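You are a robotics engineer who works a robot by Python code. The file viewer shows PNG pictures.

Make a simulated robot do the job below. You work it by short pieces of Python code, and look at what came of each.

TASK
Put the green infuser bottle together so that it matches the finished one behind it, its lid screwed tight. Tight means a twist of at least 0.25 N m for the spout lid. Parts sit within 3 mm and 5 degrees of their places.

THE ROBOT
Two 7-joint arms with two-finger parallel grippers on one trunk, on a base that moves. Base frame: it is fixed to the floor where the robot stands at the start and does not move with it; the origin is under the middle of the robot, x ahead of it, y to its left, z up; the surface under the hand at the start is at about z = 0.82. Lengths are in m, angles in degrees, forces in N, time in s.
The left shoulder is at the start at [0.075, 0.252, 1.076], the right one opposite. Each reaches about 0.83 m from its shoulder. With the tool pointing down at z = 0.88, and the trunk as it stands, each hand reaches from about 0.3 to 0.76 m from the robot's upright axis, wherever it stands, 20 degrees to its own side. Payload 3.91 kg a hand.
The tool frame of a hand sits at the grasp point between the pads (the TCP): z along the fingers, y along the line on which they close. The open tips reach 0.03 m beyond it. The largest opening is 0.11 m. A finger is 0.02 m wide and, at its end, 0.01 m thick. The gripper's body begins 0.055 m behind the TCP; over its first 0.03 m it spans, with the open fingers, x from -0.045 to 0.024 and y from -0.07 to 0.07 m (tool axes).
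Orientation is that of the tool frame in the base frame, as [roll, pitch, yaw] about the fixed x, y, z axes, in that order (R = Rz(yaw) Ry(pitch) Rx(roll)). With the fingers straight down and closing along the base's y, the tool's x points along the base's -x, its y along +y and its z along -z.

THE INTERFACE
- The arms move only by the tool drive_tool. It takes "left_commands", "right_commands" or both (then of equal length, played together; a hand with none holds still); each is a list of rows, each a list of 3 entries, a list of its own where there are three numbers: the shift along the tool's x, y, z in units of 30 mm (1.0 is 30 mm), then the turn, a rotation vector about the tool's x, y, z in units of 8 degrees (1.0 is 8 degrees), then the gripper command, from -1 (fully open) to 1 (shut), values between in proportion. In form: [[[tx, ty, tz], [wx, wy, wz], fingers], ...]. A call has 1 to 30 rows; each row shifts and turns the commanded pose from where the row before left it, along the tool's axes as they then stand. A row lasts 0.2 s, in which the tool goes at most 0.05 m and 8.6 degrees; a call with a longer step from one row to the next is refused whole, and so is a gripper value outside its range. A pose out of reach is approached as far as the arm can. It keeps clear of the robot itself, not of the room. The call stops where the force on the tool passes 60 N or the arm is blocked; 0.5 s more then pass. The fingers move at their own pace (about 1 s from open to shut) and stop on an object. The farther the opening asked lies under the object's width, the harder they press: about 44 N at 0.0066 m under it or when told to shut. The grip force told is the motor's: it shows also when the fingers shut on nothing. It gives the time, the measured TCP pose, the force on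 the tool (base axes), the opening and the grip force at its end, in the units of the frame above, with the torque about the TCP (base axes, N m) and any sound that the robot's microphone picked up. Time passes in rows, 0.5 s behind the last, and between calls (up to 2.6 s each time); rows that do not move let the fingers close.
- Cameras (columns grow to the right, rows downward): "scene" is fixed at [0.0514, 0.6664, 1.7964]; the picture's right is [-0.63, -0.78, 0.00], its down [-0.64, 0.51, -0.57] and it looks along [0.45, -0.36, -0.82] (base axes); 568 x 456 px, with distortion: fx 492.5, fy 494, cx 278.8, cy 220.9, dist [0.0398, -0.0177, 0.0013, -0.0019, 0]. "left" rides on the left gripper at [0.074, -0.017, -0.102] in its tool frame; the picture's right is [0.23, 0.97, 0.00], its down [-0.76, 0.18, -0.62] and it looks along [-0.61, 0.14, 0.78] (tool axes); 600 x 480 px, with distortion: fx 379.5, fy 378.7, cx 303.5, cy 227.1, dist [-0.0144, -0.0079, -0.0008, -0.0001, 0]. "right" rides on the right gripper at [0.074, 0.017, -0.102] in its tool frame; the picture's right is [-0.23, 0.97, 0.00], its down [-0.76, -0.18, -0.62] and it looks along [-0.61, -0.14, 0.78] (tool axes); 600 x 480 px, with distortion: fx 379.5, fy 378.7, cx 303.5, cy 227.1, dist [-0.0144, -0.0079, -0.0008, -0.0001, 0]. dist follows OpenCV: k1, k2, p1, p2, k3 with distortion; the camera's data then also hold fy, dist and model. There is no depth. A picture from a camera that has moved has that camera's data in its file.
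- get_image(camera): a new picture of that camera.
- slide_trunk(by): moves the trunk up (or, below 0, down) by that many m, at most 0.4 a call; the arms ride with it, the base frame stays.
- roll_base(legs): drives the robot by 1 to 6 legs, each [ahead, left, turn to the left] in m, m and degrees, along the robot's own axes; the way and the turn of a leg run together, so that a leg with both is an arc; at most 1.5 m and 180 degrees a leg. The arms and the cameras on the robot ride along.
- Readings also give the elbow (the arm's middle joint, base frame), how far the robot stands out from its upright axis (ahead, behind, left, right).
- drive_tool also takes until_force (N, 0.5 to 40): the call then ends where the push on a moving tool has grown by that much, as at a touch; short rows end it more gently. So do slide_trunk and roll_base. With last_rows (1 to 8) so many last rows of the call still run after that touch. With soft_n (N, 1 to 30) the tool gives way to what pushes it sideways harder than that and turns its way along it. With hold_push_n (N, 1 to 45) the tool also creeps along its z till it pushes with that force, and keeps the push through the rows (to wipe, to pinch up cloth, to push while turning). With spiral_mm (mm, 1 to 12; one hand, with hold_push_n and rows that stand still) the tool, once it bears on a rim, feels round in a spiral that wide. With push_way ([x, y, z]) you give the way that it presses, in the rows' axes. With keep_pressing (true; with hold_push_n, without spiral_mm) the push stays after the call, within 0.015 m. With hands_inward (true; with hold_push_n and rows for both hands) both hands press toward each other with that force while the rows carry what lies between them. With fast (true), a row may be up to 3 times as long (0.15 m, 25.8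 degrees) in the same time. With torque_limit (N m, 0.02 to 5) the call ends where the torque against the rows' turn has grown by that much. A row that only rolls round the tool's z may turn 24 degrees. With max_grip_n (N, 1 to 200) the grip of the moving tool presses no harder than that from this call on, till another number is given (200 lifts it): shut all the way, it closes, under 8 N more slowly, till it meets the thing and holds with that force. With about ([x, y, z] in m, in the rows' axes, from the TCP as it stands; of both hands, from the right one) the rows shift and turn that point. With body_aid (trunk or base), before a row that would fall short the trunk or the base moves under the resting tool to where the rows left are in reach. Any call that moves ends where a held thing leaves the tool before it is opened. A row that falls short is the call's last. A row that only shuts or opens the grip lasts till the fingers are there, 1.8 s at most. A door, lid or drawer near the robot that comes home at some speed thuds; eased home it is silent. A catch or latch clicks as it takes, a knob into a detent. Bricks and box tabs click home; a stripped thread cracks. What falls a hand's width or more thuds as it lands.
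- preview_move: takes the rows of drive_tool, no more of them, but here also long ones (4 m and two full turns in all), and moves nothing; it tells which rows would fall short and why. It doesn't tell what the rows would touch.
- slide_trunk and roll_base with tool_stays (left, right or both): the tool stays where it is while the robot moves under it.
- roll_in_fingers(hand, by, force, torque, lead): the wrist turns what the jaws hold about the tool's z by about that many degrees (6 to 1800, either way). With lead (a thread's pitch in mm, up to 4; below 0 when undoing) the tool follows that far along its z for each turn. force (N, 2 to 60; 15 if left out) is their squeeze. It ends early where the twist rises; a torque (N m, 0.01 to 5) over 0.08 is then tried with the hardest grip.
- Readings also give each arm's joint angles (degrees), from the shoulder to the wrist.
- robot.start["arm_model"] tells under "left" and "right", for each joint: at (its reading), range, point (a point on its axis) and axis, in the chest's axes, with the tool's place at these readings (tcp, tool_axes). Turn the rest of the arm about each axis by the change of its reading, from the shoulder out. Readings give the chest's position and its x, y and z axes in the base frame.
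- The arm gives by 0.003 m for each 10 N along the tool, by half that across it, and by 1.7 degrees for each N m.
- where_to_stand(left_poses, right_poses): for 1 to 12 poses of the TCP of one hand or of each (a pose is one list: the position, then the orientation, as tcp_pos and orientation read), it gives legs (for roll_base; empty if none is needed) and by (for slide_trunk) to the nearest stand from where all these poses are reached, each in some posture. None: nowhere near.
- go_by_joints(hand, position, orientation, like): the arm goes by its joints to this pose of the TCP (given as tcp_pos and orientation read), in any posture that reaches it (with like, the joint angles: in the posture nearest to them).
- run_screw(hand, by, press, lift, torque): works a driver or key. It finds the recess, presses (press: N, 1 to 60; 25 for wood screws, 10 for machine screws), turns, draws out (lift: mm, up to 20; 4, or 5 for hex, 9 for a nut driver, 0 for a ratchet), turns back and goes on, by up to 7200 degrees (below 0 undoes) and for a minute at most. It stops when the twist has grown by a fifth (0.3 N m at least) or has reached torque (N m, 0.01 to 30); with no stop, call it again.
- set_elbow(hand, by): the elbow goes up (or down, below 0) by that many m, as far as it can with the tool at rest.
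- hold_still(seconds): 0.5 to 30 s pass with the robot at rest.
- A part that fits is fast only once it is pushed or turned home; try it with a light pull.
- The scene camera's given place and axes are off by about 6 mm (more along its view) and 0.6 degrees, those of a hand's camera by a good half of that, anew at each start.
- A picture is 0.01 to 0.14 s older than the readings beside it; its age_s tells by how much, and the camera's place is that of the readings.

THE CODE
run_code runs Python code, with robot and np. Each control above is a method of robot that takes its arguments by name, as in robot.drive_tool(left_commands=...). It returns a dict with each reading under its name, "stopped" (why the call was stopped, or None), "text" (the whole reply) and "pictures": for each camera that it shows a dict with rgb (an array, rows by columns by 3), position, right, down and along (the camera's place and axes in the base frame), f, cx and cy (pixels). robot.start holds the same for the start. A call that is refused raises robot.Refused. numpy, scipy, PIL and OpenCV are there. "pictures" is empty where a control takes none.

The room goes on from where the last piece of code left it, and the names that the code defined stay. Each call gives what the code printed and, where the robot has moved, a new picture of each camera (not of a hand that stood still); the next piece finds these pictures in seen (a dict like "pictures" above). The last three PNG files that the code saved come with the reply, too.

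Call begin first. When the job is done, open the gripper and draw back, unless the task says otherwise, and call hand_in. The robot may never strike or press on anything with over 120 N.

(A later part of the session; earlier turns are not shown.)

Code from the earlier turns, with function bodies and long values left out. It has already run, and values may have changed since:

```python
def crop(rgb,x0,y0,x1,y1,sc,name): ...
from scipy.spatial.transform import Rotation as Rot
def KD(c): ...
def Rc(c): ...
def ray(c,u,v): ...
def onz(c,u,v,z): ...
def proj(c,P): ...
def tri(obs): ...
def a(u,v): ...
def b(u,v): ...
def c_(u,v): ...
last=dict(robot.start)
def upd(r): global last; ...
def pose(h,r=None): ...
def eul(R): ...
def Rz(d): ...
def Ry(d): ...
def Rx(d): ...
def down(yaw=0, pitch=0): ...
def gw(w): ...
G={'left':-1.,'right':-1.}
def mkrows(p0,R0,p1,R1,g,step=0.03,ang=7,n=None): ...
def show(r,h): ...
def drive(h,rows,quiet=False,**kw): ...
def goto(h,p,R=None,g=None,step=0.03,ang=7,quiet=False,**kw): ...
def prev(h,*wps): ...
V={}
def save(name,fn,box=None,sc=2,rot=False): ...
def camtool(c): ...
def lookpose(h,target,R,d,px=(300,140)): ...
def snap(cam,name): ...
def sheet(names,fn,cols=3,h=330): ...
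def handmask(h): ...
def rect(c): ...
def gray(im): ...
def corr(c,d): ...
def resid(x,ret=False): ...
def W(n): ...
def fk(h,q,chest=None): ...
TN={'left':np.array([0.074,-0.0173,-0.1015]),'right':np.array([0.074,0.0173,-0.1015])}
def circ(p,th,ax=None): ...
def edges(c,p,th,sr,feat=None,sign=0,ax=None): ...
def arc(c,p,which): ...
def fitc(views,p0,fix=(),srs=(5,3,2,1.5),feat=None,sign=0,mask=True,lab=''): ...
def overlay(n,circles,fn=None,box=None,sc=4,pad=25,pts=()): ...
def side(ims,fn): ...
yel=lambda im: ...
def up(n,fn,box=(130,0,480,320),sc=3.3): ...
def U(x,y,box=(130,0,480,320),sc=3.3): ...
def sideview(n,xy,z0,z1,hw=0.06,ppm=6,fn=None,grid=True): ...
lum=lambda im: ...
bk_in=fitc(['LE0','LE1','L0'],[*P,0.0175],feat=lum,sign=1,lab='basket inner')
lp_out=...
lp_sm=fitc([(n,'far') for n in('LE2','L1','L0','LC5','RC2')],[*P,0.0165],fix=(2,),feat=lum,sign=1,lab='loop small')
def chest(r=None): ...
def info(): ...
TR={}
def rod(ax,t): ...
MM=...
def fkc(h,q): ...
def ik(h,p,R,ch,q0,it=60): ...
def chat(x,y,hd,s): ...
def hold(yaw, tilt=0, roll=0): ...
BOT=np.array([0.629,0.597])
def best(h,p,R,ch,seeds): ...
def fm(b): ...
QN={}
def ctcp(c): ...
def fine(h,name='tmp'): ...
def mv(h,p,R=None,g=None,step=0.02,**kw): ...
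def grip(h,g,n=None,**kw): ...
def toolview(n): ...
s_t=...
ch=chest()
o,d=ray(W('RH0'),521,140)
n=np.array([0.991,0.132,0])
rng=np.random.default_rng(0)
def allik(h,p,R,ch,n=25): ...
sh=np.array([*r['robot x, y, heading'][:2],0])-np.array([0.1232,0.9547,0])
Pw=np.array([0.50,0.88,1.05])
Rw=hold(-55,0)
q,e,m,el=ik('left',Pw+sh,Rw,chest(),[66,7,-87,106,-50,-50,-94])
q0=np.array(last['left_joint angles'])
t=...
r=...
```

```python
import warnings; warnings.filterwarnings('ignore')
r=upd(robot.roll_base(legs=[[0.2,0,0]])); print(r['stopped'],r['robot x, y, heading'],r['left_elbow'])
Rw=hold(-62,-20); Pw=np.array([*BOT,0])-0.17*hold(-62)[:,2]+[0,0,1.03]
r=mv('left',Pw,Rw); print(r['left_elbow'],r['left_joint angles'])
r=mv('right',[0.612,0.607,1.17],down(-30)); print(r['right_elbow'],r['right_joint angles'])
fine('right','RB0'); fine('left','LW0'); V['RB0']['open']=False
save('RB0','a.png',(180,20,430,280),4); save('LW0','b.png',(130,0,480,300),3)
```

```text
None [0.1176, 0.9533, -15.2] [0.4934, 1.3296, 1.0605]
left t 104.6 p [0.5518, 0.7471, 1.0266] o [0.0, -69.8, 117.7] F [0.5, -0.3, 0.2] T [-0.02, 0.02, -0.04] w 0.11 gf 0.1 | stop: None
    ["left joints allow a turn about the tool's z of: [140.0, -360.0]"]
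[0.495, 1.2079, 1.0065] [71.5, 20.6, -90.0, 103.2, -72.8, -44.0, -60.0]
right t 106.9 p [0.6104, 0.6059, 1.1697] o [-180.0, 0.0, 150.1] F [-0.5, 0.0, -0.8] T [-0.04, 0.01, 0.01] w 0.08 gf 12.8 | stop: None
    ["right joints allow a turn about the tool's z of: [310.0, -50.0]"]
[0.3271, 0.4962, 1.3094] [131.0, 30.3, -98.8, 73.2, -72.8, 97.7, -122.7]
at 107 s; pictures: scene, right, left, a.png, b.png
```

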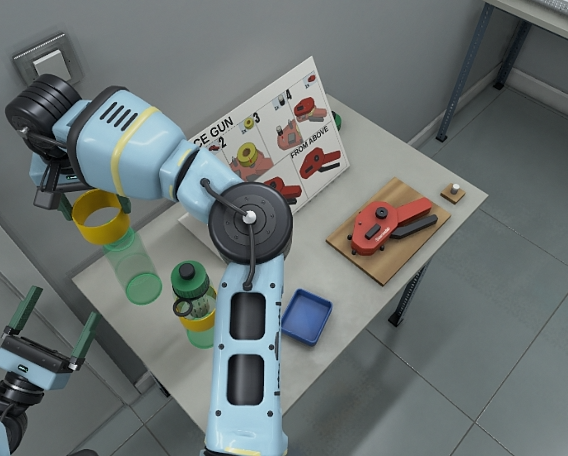

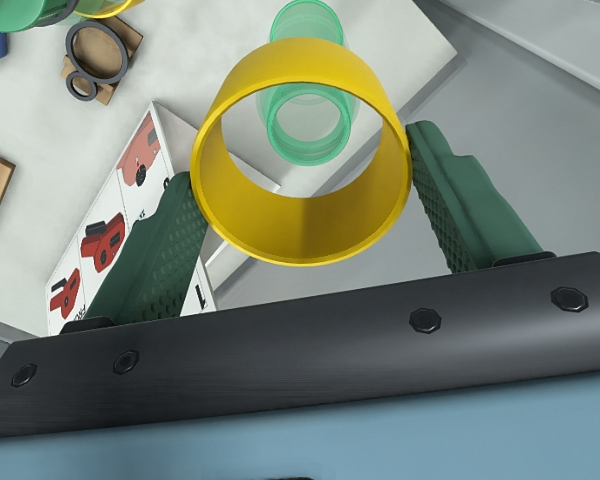

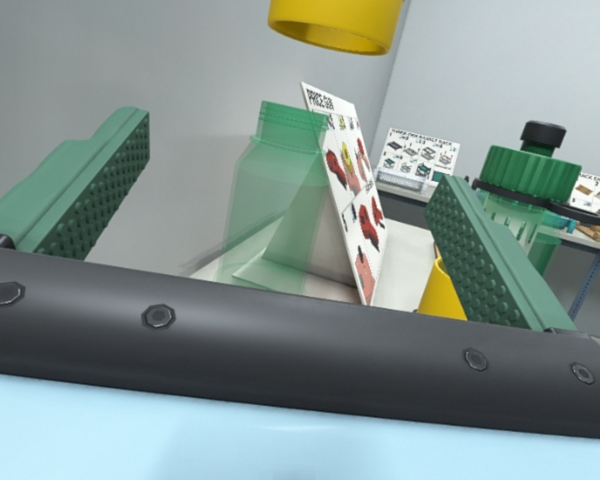

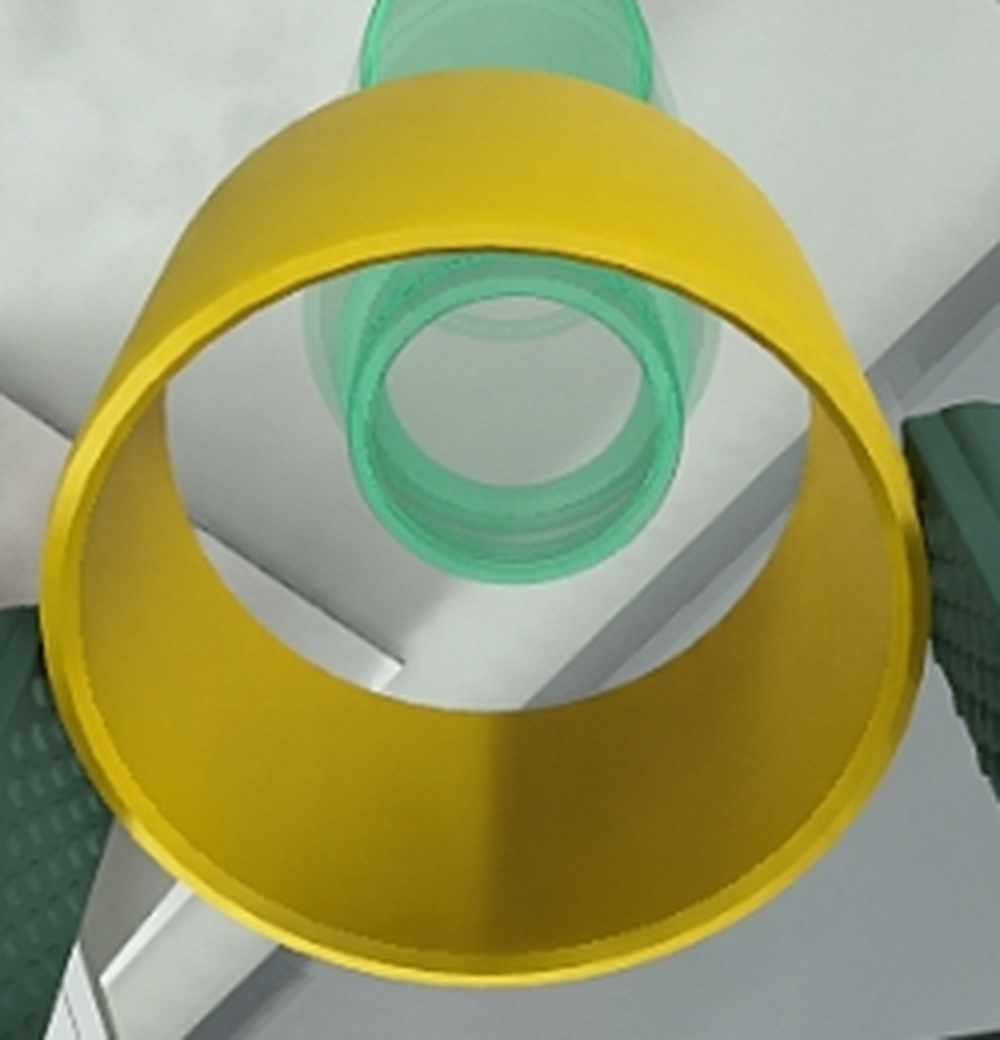

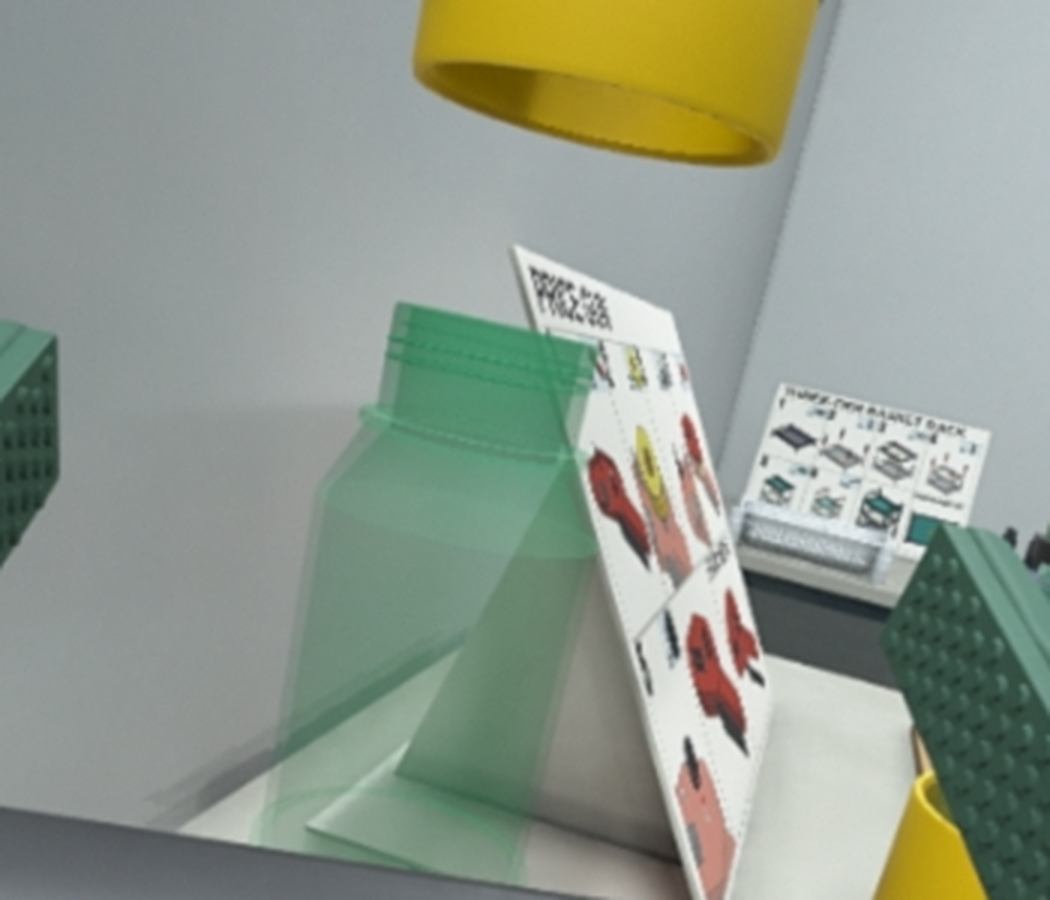

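```python
grn=lambda im:im[...,1]-(im[...,0]+im[...,2])/2
o,d=ray(W('S1'),51,70); n=np.array([0.991,0.132,0]); t=((np.array([0.7696,0.8058,0])-o)@n)/(d@n); print('switch',o+t*d)
P=onz(W('RB0'),180+516/4-.37,20+428/4-.37,1.057); print(P)
mo=fitc([('RB0',(95,265))],[*P,0.025],fix=(2,),feat=grn,sign=-1,srs=(4,2,1.5),lab='mouth outer')
mi=fitc([('RB0',(-50,50))],[*mo[:3],0.0215],fix=(0,1,2),feat=grn,sign=1,srs=(4,2,1.5),lab='mouth inner')
print('tcp',ctcp(V['RB0'])[0])
side([overlay('RB0',[mo,mi],sc=6),sideview('LW0',mo[:2],0.99,1.13,ppm=6)],'a.png')
```

```text
switch [0.8041 0.5471 1.2739]
[0.6276 0.5972 1.057 ]
mouth outer circle [0.6287 0.5959 1.057  0.0246] n 43 med 0.11
mouth inner circle [0.6287 0.5959 1.057  0.0214] n 26 med 0.12
tcp [0.6115 0.6076 1.1692]
at 107 s; pictures: a.png
```

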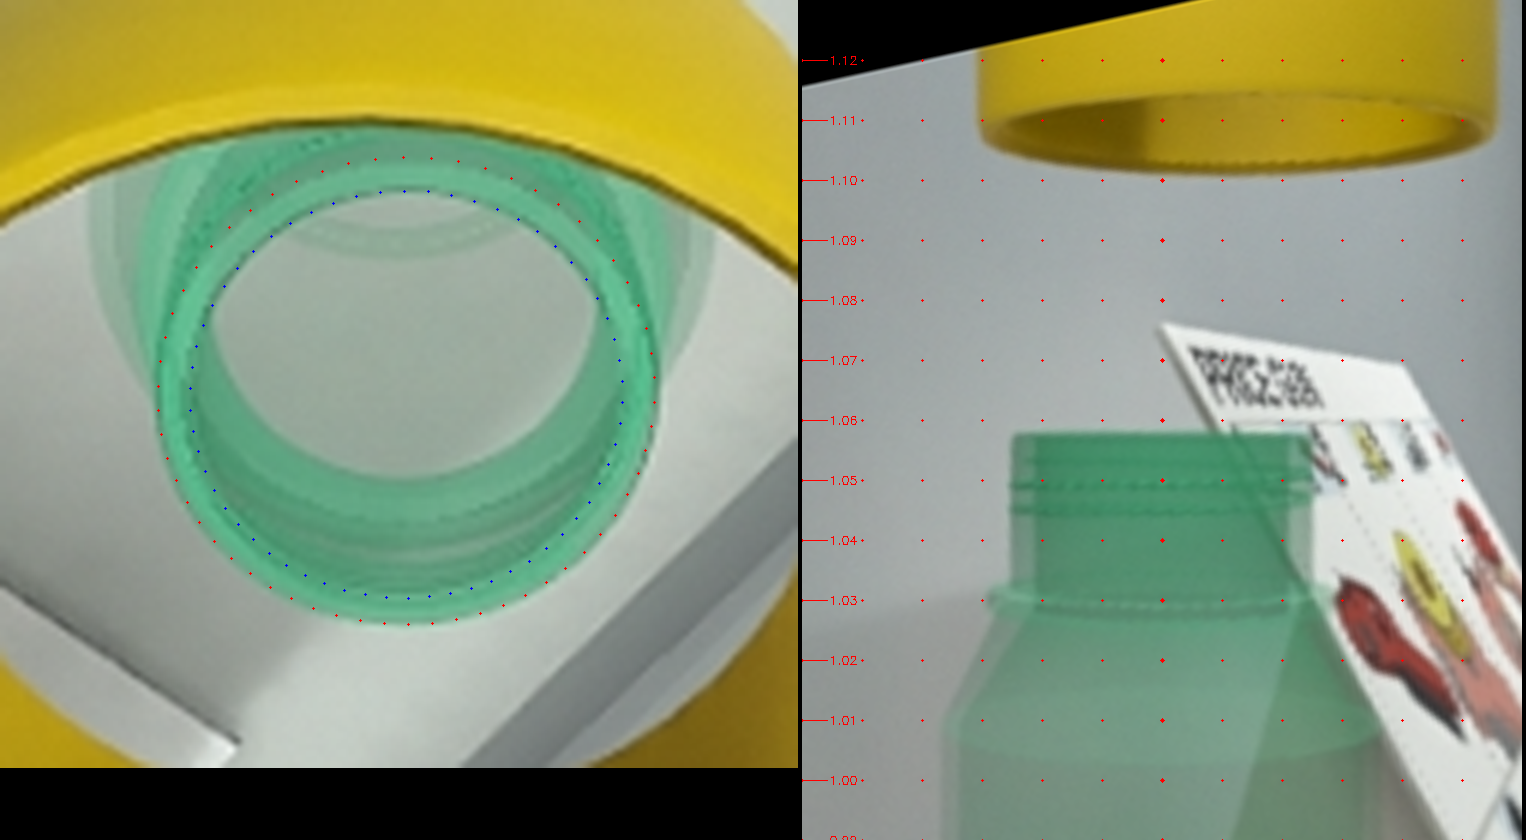

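```python
BOT=np.array([0.6287,0.5962]); Rs=down(-30)
off=(Rz(-30)@np.array([-0.0005,-0.0006,0]))[:2]
mv('right',[*(BOT-off),1.135],Rs,step=0.012)
r=mv('right',[*(BOT-off),1.088],Rs,step=0.008,until_force=4); print(r['right_elbow'])
print(fine('right','RB1')[0]); fine('left','LW1'); V['RB1']['open']=False
n=toolview('RB1')
mt=fitc([(n,(95,265))],[0,0,1.057-1.088,0.0246],fix=(3,),feat=grn,sign=-1,srs=(6,3,1.5),lab='mouth in tool frame')
side([overlay(n,[mt,s_t],sc=3),sideview('LW1',BOT,0.97,1.10,ppm=6)],'a.png')
```

```text
right t 108.2 p [0.629, 0.595, 1.1344] o [-180.0, 0.0, 150.1] F [-0.1, 0.2, -1.1] T [0.0, -0.01, -0.02] w 0.08 gf 12.7 | stop: None
    ["right joints allow a turn about the tool's z of: [310.0, -40.0]"]
right t 110.4 p [0.6293, 0.5951, 1.089] o [-179.9, 0.1, 150.1] F [0.2, 0.8, -1.1] T [0.01, 0.0, -0.01] w 0.08 gf 12.5 | stop: None
    ["right joints allow a turn about the tool's z of: [310.0, -40.0]"]
[0.3388, 0.4864, 1.2767]
[0.6299 0.5963 1.0886]
mouth in tool frame circle [-0.001  -0.0001 -0.0331  0.0246] n 43 med 0.12
at 110 s; pictures: scene, right, a.png
```

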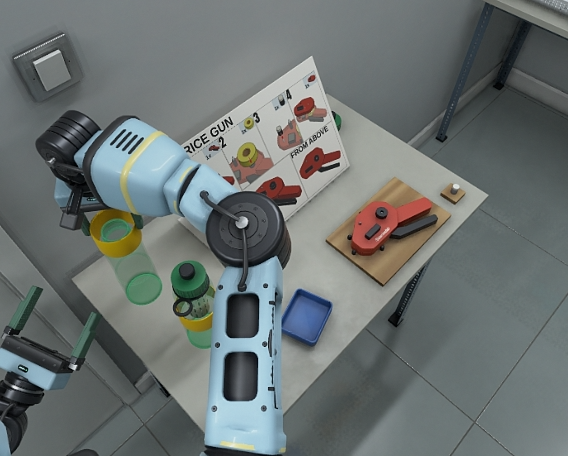

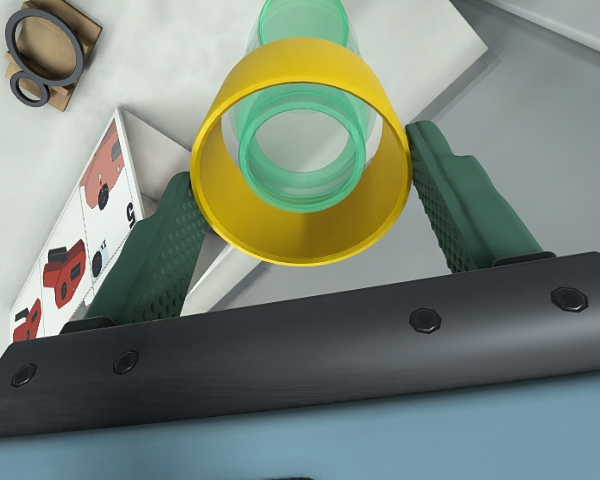

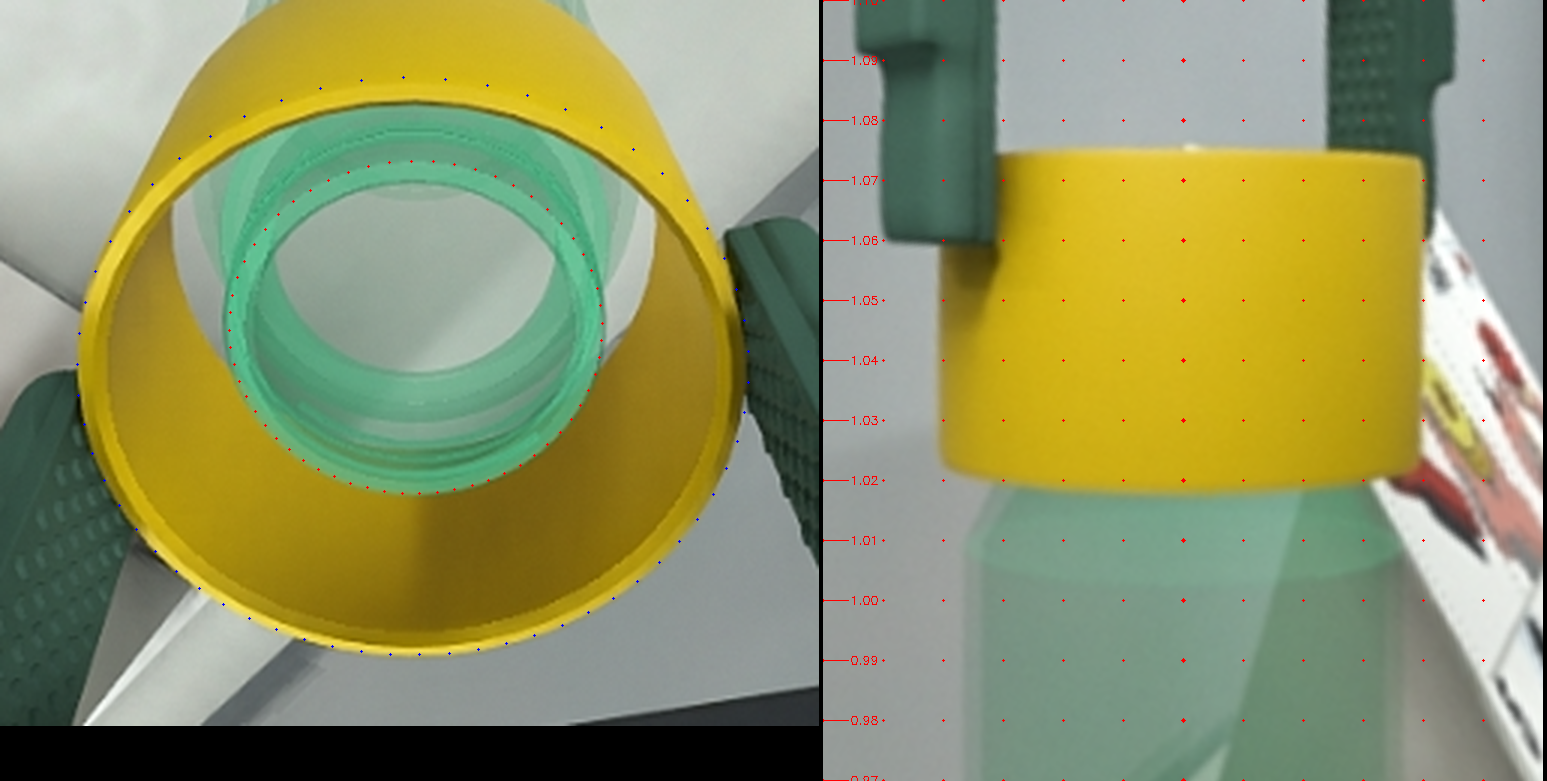

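```python
def rel(h,d,step=0.008,g=None,rot=None,**kw):
    p0,R0=pose(h)
    return drive(h,mkrows(p0,R0,p0+np.array(d),R0 if rot is None else rot@R0,G[h] if g is None else g,step),**kw)
rel('right',Rz(-30)@np.array([-0.0005,0.0005,0]))
r=rel('right',[0,0,-0.03],step=0.004,until_force=5)
if not r['stopped']: r=rel('right',[0,0,-0.035],step=0.005,until_force=5)
print(r['right_elbow'],fine('right','RB2')[0]); fine('left','LW2')
sideview('LW2',BOT,0.93,1.12,hw=0.09,ppm=5,fn='a.png');
```

```text
right t 110.7 p [0.6293, 0.5951, 1.0891] o [-179.9, 0.1, 150.1] F [0.3, 0.1, -0.1] T [0.0, -0.01, -0.01] w 0.08 gf 12.5 | stop: None
    ["right joints allow a turn about the tool's z of: [310.0, -40.0]"]
right t 112.8 p [0.6314, 0.594, 1.0597] o [179.9, 0.1, 149.6] F [-0.7, 0.4, -0.8] T [0.02, 0.0, 0.01] w 0.08 gf 12.9 | stop: None
    ["right joints allow a turn about the tool's z of: [310.0, -40.0]"]
right t 114.6 p [0.6284, 0.595, 1.0243] o [179.9, 0.2, 149.6] F [-0.3, 0.2, -1.4] T [0.01, 0.02, 0.02] w 0.08 gf 12.4 | stop: None
    ["right joints allow a turn about the tool's z of: [300.0, -50.0]"]
[0.3449, 0.4817, 1.2471] [0.6291 0.5961 1.0238]
at 115 s; pictures: scene, right, a.png
```

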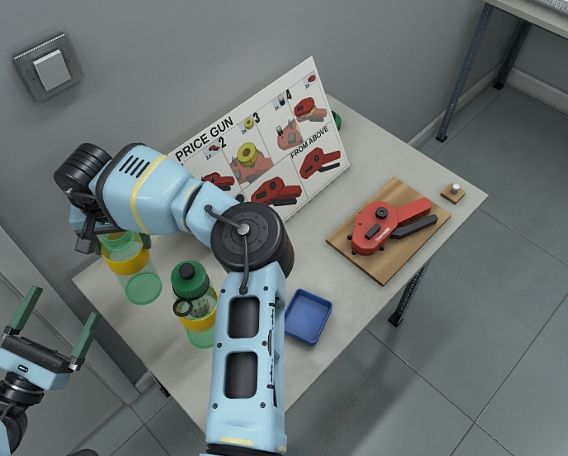

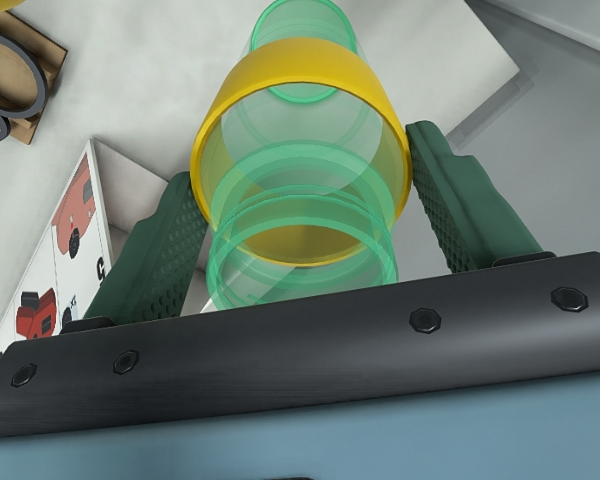

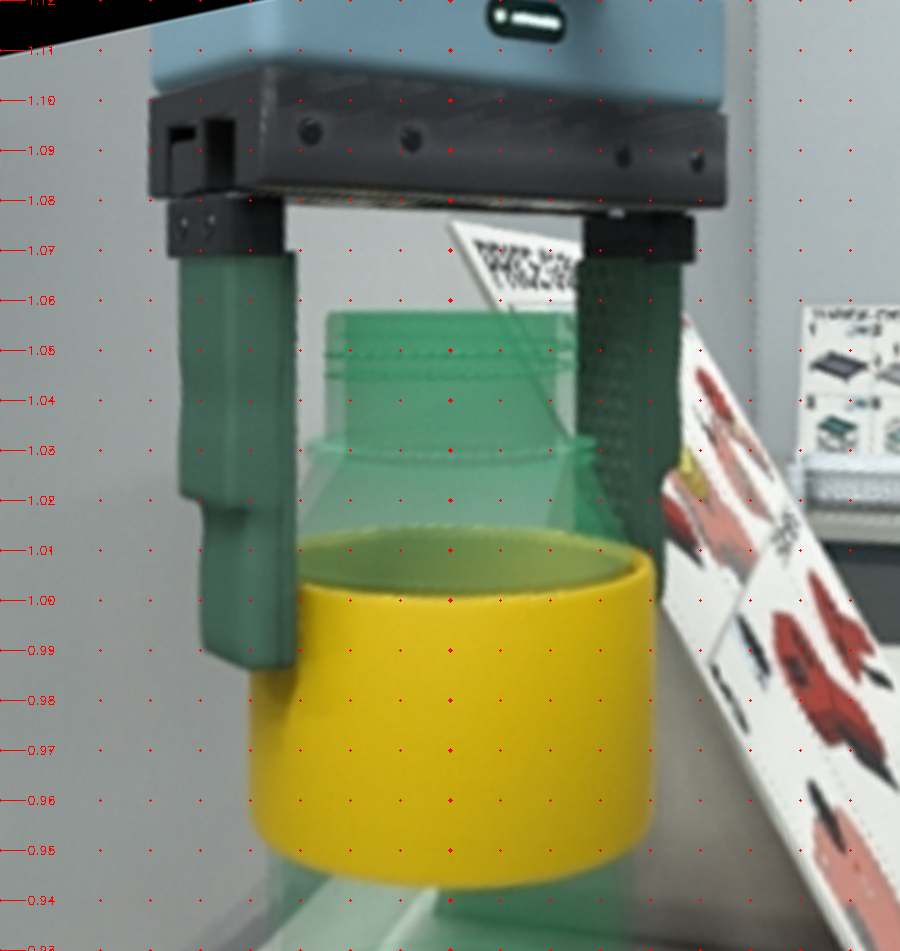

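```python
r=rel('right',[0,0,-0.018],step=0.003,until_force=4)
r=grip('right',gw(0.086))
fine('left','LW3')
r=grip('right',gw(0.10))
r=rel('right',[0,0,0.14],step=0.015)
fine('left','LW4'); fine('right','RB3')
side([sideview(n,BOT,0.89,1.12,hw=0.07,ppm=4) for n in('LW3','LW4')],'a.png')
```

```text
right t 116.3 p [0.6305, 0.5951, 1.0078] o [-180.0, 0.1, 149.6] F [1.3, -0.3, -0.9] T [0.01, 0.0, 0.01] w 0.08 gf 13.2 | stop: None
    ["right joints allow a turn about the tool's z of: [300.0, -50.0]"]
right t 117.3 p [0.6306, 0.5951, 1.0078] o [-180.0, 0.1, 149.6] F [-0.8, -0.1, 0.1] T [-0.01, -0.02, 0.0] w 0.0858 gf 0.0 | stop: None
    ["right joints allow a turn about the tool's z of: [300.0, -50.0]"]
right t 118.3 p [0.6306, 0.5951, 1.0078] o [-180.0, 0.1, 149.6] F [0.5, -0.4, -0.7] T [-0.02, -0.01, 0.02] w 0.1001 gf 0.1 | stop: None
    ["right joints allow a turn about the tool's z of: [300.0, -50.0]"]
right t 120.7 p [0.6273, 0.5953, 1.1467] o [179.9, 0.1, 149.6] F [-0.9, -0.1, -0.5] T [0.01, -0.04, -0.01] w 0.1001 gf 0.0 | stop: None
    ["right joints allow a turn about the tool's z of: [310.0, -40.0]"]
at 121 s; pictures: scene, right, a.png
```

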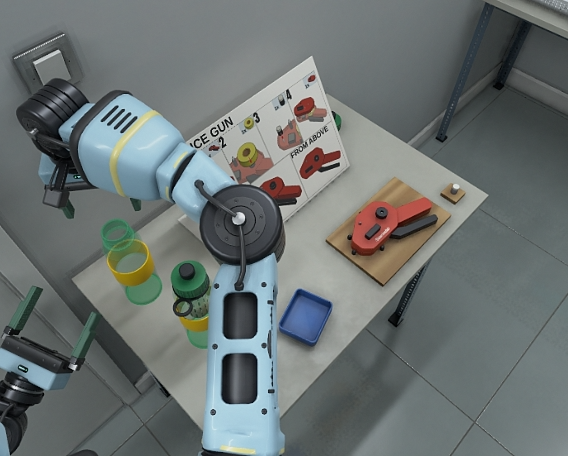

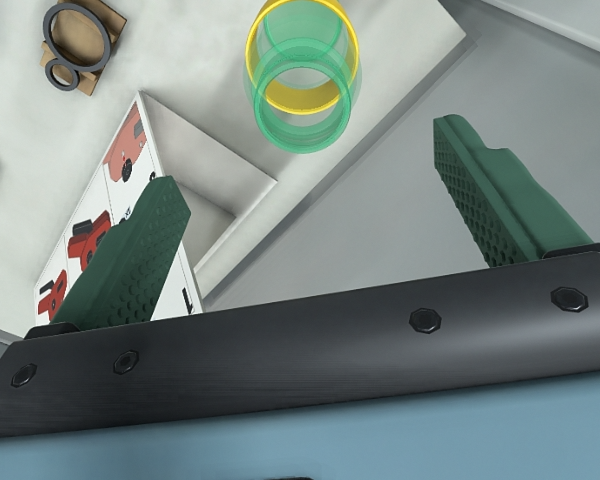

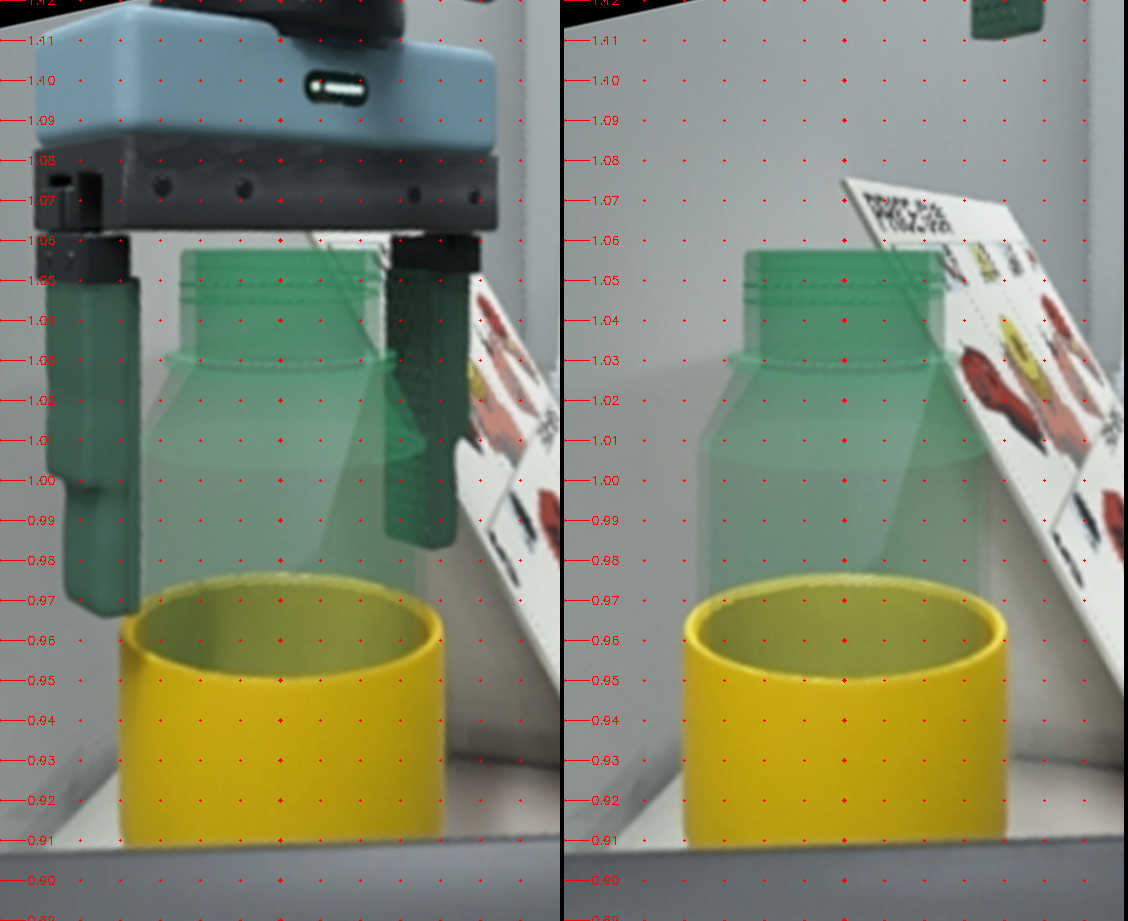

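```python
REF=np.array([0.4622,0.5440])
def segdist(a_,b_,xy,z0,z1):
    P=a_+np.linspace(0,1,30)[:,None]*(b_-a_); dz=np.maximum(0,np.maximum(P[:,2]-z1,z0-P[:,2]))
    return np.min(np.hypot(np.linalg.norm(P[:,:2]-xy,axis=1),dz))
def clear(h,q,ch):
    p,R,pts=fk(h,q,ch)
    return 'ref: upper %.3f fore %.3f | basket fore %.3f'%(segdist(pts[1],pts[3],REF,0.82,1.075),segdist(pts[3],pts[5],REF,0.82,1.075),segdist(pts[3],pts[5],bk_in[:2],0.82,0.954))
LP=np.array([0.4824,0.4259])
for st in [(0.1176,0.9533,-15.2,0.12),(0.1176,0.9533,-15.2,0.04),(0.02,0.8,-15,0.08),(-0.03,0.75,0,0.08),(-0.05,0.8,-15,0.08)]:
    TR[0.04]=((TR[0][0]+TR[0.08][0])/2,Rot.from_matrix((TR[0][1]+TR[0.08][1])/2).as_matrix())
    ch=chat(*st); print(st)
    for P,R,q7 in (([*LP,0.86],down(95.2,0),110),([*LP,0.86],down(95.2,10),110),([0.316,0.523,0.975],down(-60,0),-20),([*BOT,1.23],down(-30),-120),([*BOT,1.05],down(-50),-100)):
        q,e,m,el=ik('right',P,R,ch,[100,50,-100,90,-80,80,q7]); print('   ',np.round(q),round(e,4),round(m),el,clear('right',q,ch))
```

```text
(0.1176, 0.9533, -15.2, 0.12)
    [ 91.  60. -90.  87. -99.  73.  98.] 0.0 42 [0.1903 0.3898 1.1425] ref: upper 0.316 fore 0.120 | basket fore 0.180
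    [ 90.  60. -89.  81. -87.  73.  88.] 0.0 42 [0.191  0.3906 1.1394] ref: upper 0.315 fore 0.151 | basket fore 0.191
    [ 98.  86. -86. 137. -96.  85. -85.] 0.0 7 [0.0493 0.3704 1.1946] ref: upper 0.409 fore 0.173 | basket fore 0.211
    [ 138.   22. -105.   57.  -66.  101. -132.] 0.0 14 [0.3359 0.5308 1.3478] ref: upper 0.299 fore 0.295 | basket fore 0.394
    [ 119.   30. -100.   72.  -80.   88. -104.] 0.0 27 [0.3401 0.4872 1.2483] ref: upper 0.220 fore 0.170 | basket fore 0.298
(0.1176, 0.9533, -15.2, 0.04)
    [109.  68. -91. 100. -95.  82. 102.] 0.0 33 [0.1829 0.3664 1.0944] ref: upper 0.311 fore 0.120 | basket fore 0.172
    [108.  68. -89.  94. -84.  81.  94.] 0.0 34 [0.1812 0.3663 1.0916] ref: upper 0.312 fore 0.152 | basket fore 0.184
    [113.  90. -74. 142. -81.  97. -83.] 0.0 2 [0.0544 0.3644 1.1236] ref: upper 0.371 fore 0.173 | basket fore 0.209
    [ 154.   20. -105.   51.  -62.  110. -133.] 0.0 5 [0.349  0.5407 1.3018] ref: upper 0.249 fore 0.253 | basket fore 0.350
    [ 137.   32. -100.   78.  -74.   94. -101.] 0.0 21 [0.3479 0.4714 1.2104] ref: upper 0.191 fore 0.149 | basket fore 0.263
(0.02, 0.8, -15, 0.08)
    [105.  41. -95.  89. -97.  79. 119.] 0.0 36 [0.2164 0.2827 1.1127] ref: upper 0.358 fore 0.120 | basket fore 0.200
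    [103.  43. -92.  86. -88.  76. 111.] 0.0 39 [0.206  0.2761 1.1056] ref: upper 0.367 fore 0.153 | basket fore 0.216
    [122.  51. -97. 134. -87.  86. -52.] 0.0 10 [0.1723 0.2507 1.1866] ref: upper 0.409 fore 0.173 | basket fore 0.211
    [ 140.   -9.  -92.   19.  -75.  110. -134.] 0.0302 5 [0.3149 0.5461 1.2968] ref: upper 0.266 fore 0.262 | basket fore 0.344
    [ 125.   -2.  -98.   37.  -77.   93. -106.] 0.0 21 [0.337  0.4985 1.2158] ref: upper 0.194 fore 0.151 | basket fore 0.264
(-0.03, 0.75, 0, 0.08)
    [103.  54. -92.  96. -98.  79. 127.] 0.0 36 [0.2407 0.2448 1.1129] ref: upper 0.365 fore 0.120 | basket fore 0.209
    [100.  57. -89.  93. -90.  74. 120.] 0.0 41 [0.2275 0.2351 1.1084] ref: upper 0.377 fore 0.153 | basket fore 0.226
    [121.  59. -96. 137. -88.  87. -42.] 0.0 7 [0.2242 0.2286 1.1789] ref: upper 0.390 fore 0.173 | basket fore 0.211
    [ 139.   -4. -101.    9.  -73.  111. -135.] 0.0181 4 [0.3297 0.5512 1.2919] ref: upper 0.254 fore 0.252 | basket fore 0.339
    [ 126.   12. -100.   45.  -77.   93.  -98.] 0.0 22 [0.3538 0.4574 1.2196] ref: upper 0.200 fore 0.156 | basket fore 0.276
(-0.05, 0.8, -15, 0.08)
    [106.  29. -95.  68. -93.  79. 109.] 0.0 36 [0.1954 0.331  1.1117] ref: upper 0.343 fore 0.120 | basket fore 0.188
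    [104.  31. -92.  64. -85.  78. 101.] 0.0 37 [0.1898 0.326  1.1047] ref: upper 0.350 fore 0.153 | basket fore 0.202
    [122.  44. -98. 119. -86.  85. -60.] 0.0 25 [0.1367 0.273  1.1902] ref: upper 0.437 fore 0.173 | basket fore 0.211
    [ 138.  -15.  -92.    6.  -77.  108. -142.] 0.0881 4 [0.2479 0.5798 1.2845] ref: upper 0.302 fore 0.279 | basket fore 0.342
    [ 122.  -18.  -93.    2.  -83.   95. -124.] 0.0501 0 [0.2686 0.5923 1.1975] ref: upper 0.234 fore 0.155 | basket fore 0.257
at 121 s; pictures: none, as the robot has not moved
```

```python
def turn_to(h,p,yaw0,yaw1,pitch1=0,pitch0=0,g=None,ang=7):
    p0,R0=pose(h); n=int(np.ceil(max(abs(yaw1-yaw0)/ang,np.linalg.norm(np.array(p)-p0)/0.025,1))); rows=[]; pp,RR=p0,R0
    for i in range(1,n+1):
        t=i/n; pn=p0+(np.array(p)-p0)*t; Rn=down(yaw0+(yaw1-yaw0)*t,pitch0+(pitch1-pitch0)*t)
        rows+=mkrows(pp,RR,pn,Rn,G[h] if g is None else g,n=1); pp,RR=pn,Rn
    return drive(h,rows)
mv('right',[0.62,0.59,1.18],down(-30),g=gw(0.085))
mv('right',[0.50,0.40,1.18],down(-30),step=0.03)
r=turn_to('right',[0.485,0.39,1.14],-30,-264.8); print(r['right_elbow'],r['right_joint angles'])
Rl=down(95.2,7)
r=mv('right',[0.484,0.40,0.95],Rl); print(r['right_elbow'],r['right_joint angles'],clear('right',r['right_joint angles'],chest()))
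fine('right','RL0'); fine('left','LW5'); V['RL0']['open']=False
lp2=fitc([('RL0',(100,260))],lp_out,fix=(2,),feat=lum,sign=1,srs=(6,3,1.5),lab='loop')
overlay('RL0',[lp_out,lp2,lp_sm],'a.png',sc=4)
```

```text
right t 121.7 p [0.6195, 0.5898, 1.181] o [179.7, 0.2, 150.1] F [-0.4, 0.2, -0.9] T [-0.02, 0.0, 0.03] w 0.0878 gf 0.0 | stop: None
    ["right joints allow a turn about the tool's z of: [310.0, -40.0]"]
right t 123.8 p [0.5023, 0.3965, 1.181] o [-179.8, 0.1, 150.3] F [0.0, -0.1, -1.5] T [-0.03, 0.02, -0.01] w 0.0848 gf 0.0 | stop: None
    ["right joints allow a turn about the tool's z of: [320.0, -20.0]"]
right t 131.6 p [0.4839, 0.3904, 1.1398] o [-180.0, 0.3, -85.0] F [0.3, 0.9, 1.0] T [0.01, 0.01, 0.02] w 0.0848 gf 0.1 | stop: None
    ["right joints allow a turn about the tool's z of: [80.0, -260.0]"]
[0.1777, 0.3914, 1.2921] [141.8, 61.0, -114.9, 83.6, -75.1, 95.8, 89.8]
right t 134.1 p [0.4824, 0.401, 0.9518] o [179.6, 7.1, -85.0] F [-0.6, -0.4, -0.3] T [-0.01, -0.01, 0.0] w 0.0848 gf 0.0 | stop: None
    ["right joints allow a turn about the tool's z of: [90.0, -260.0]"]
[0.1894, 0.3845, 1.2317] [121.3, 62.1, -119.4, 84.2, -74.6, 73.1, 87.0] ref: upper 0.340 fore 0.179 | basket fore 0.268
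loop circle [0.4839 0.4268 0.8407 0.0319] n 41 med 0.11
at 134 s; pictures: scene, right, a.png
```

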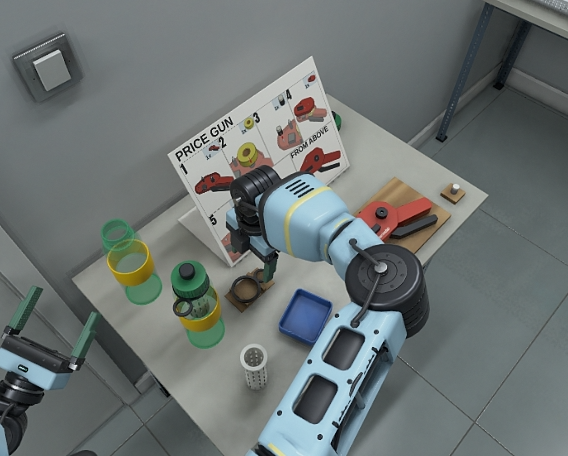

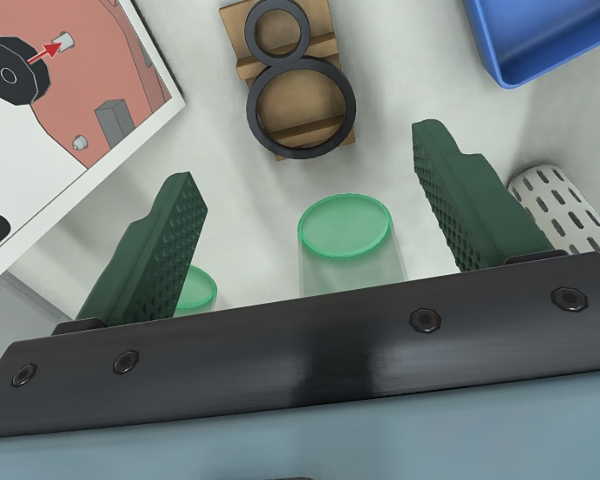

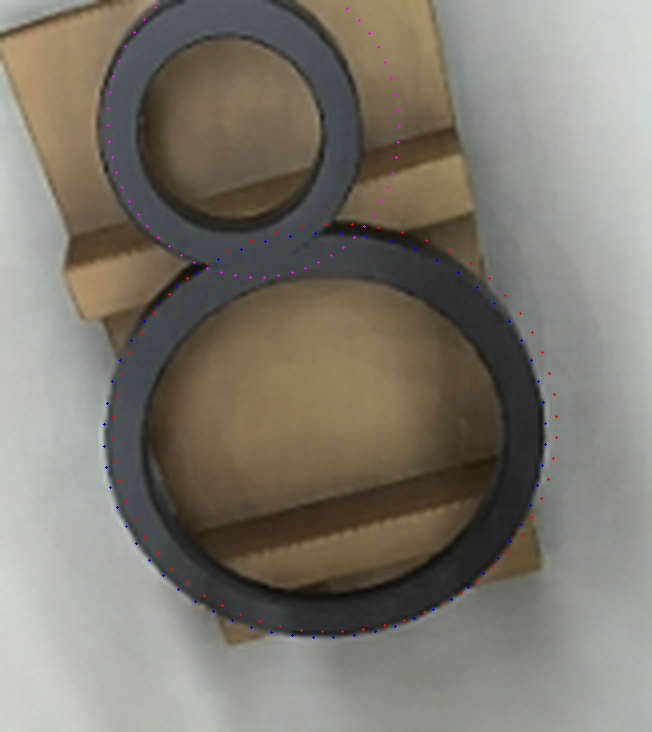

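```python
lp3=fitc([('RL0',(100,260))]+[(n,(130,230)) for n in('LE2','L1','L0')],lp2,feat=lum,sign=1,srs=(4,2,1.5),lab='loop')
P=onz(W('RL0'),278,33,lp3[2]); sm=fitc([('RL0',(-70,70))],[*P,0.0115],fix=(2,),feat=lum,sign=-1,srs=(4,2,1.5),lab='small inner')
bi=fitc([('RL0',(-70,70))],[*lp3[:3],0.0262],fix=(2,),feat=lum,sign=-1,srs=(4,2,1.5),lab='big inner')
ldir=np.degrees(np.arctan2(sm[1]-bi[1],sm[0]-bi[0])); print(ldir,np.linalg.norm(sm[:2]-bi[:2]))
Rl=down(ldir+180,7)
Cg=np.array([lp2[0]-0.0003,lp2[1]-0.0003,0.8385]); Pg=Cg-0.022*Rl[:,2]; print(Pg)
mv('right',Pg-0.035*Rl[:,2],Rl,step=0.012,g=gw(0.080))
r=mv('right',Pg,Rl,step=0.005,until_force=4)
print(fine('right','RL1')[0],r['right_elbow']); V['RL1']['open']=False
lp4=fitc([('RL1',(110,250))],lp2,fix=(3,),feat=lum,sign=1,srs=(6,3,1.5),lab='loop')
save('RL1','a.png',(150,0,450,260),4)
```

```text
loop circle [0.484  0.4282 0.838  0.0323] n 98 med 0.22
small inner circle [0.4893 0.3826 0.838  0.0112] n 36 med 0.12
big inner circle [0.4839 0.428  0.838  0.026 ] n 36 med 0.13
-83.18707035464175 0.045746495113608655
[0.484  0.4238 0.8603]
right t 135.6 p [0.4845, 0.4171, 0.8965] o [179.9, 6.8, -83.2] F [0.4, 0.8, -0.1] T [0.02, 0.01, -0.01] w 0.0816 gf 0.1 | stop: None
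    ["right joints allow a turn about the tool's z of: [90.0, -260.0]"]
right t 138.1 p [0.4841, 0.4223, 0.8595] o [-179.8, 7.2, -83.2] F [0.6, 0.1, 0.3] T [0.0, -0.03, 0.0] w 0.0799 gf 0.1 | stop: None
    ["right joints allow a turn about the tool's z of: [90.0, -260.0]"]
[0.4851 0.4224 0.86  ] [0.2142, 0.3943, 1.1991]
loop circle [0.4842 0.4264 0.841  0.0319] n 36 med 0.11
at 138 s; pictures: scene, right, a.png
```

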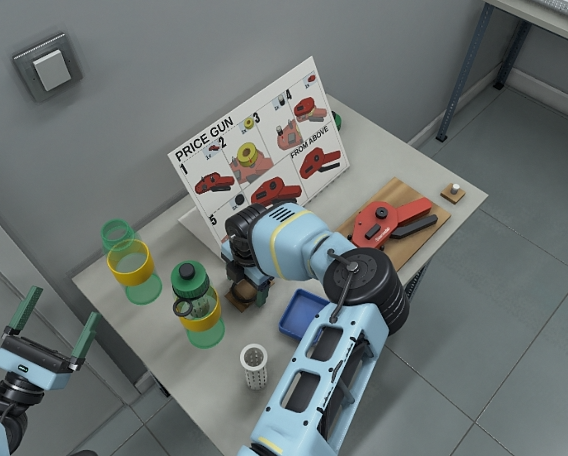

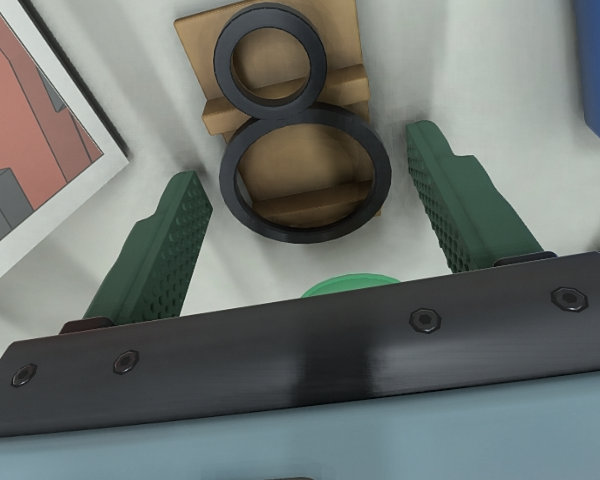

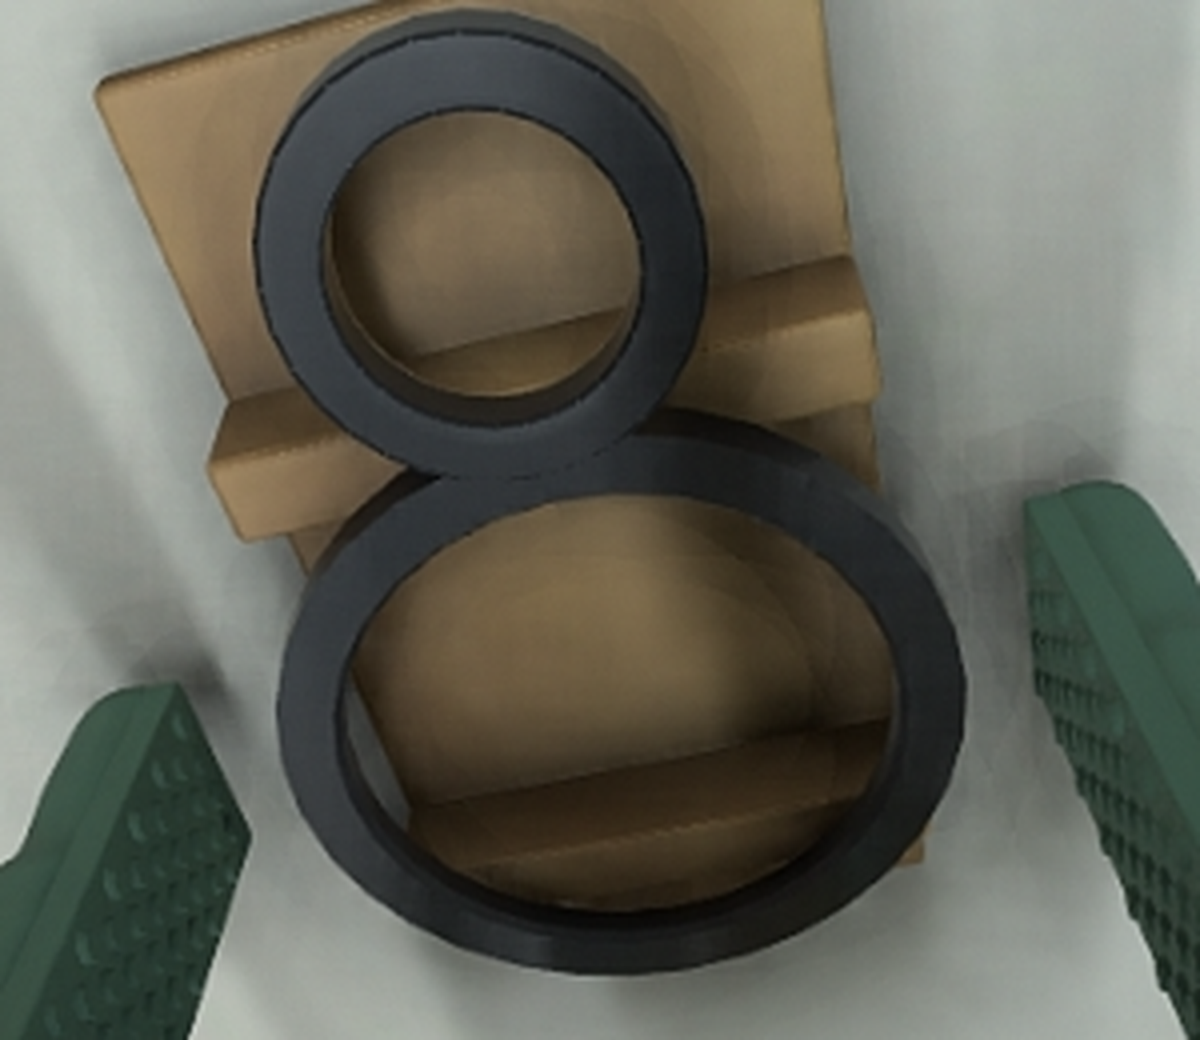

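```python
rel('right',[-0.0005,0.001,0])
grip('right',1,14); fine('right','RL2')
r=rel('right',[0,-0.003,0.03],step=0.005); fine('right','RL3')
r=rel('right',[0,-0.02,0.10],step=0.012); fine('right','RL4')
side([V[n]['rgb'][:300,130:480] for n in('RL1','RL2','RL3','RL4')],'a.png')
def relview(n,R):
    c=dict(V[n]); h=c['hand']; Q=R@QN[h]; c['position']=R@TN[h]; c['right'],c['down'],c['along']=Q[:,0],Q[:,1],Q[:,2]; c['open']=False
    V[n+'r']=c; return n+'r'
for n in('RL2','RL4'):
    n=relview(n,down(0,7))
    lo=fitc([(n,(115,245))],[0.003,0,-0.019,0.0319],fix=(3,),feat=lum,sign=1,srs=(8,4,1.5),lab='outer')
    li=fitc([(n,(-60,60))],[*lo[:3],0.026],fix=(2,),feat=lum,sign=-1,srs=(5,3,1.5),lab='inner')
    ls=fitc([(n,(-70,70))],[lo[0]-0.0455,lo[1],lo[2],0.0112],fix=(3,),feat=lum,sign=-1,srs=(8,4,1.5),lab='small')
overlay(n,[lo,li,ls],'b.png',sc=4)
```

```text
right t 138.6 p [0.4818, 0.4217, 0.8606] o [-179.9, 7.2, -83.2] F [-0.2, -0.1, 0.2] T [-0.03, 0.02, 0.0] w 0.0799 gf 0.0 | stop: None
    ["right joints allow a turn about the tool's z of: [90.0, -260.0]"]
right t 140.6 p [0.4819, 0.4216, 0.8607] o [-179.8, 7.2, -83.2] F [-0.5, 0.4, -0.3] T [0.02, -0.04, 0.0] w 0.0635 gf 11.5 | stop: None
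    ["right joints allow a turn about the tool's z of: [90.0, -260.0]"]
right t 142.3 p [0.4836, 0.4209, 0.8903] o [-179.8, 7.1, -83.2] F [0.8, -0.6, -1.8] T [0.02, -0.01, 0.02] w 0.0635 gf 12.1 | stop: None
    ["right joints allow a turn about the tool's z of: [90.0, -260.0]"]
right t 144.5 p [0.4823, 0.4015, 0.9898] o [-179.8, 7.2, -83.2] F [0.7, 0.3, 0.5] T [-0.02, -0.02, -0.01] w 0.0635 gf 11.5 | stop: None
    ["right joints allow a turn about the tool's z of: [90.0, -260.0]"]
outer circle [ 0.0039 -0.0006 -0.0193  0.0319] n 33 med 0.11
inner circle [ 0.003  -0.0005 -0.0193  0.0255] n 31 med 0.12
small circle [-0.0422 -0.0004 -0.0174  0.0112] n 31 med 0.08
outer circle [ 0.0032 -0.0004 -0.0187  0.0319] n 31 med 0.12
inner circle [ 0.0029 -0.0006 -0.0187  0.0257] n 31 med 0.11
small circle [-0.0425 -0.0003 -0.0165  0.0112] n 36 med 0.11
at 145 s; pictures: scene, right, a.png, b.png
```

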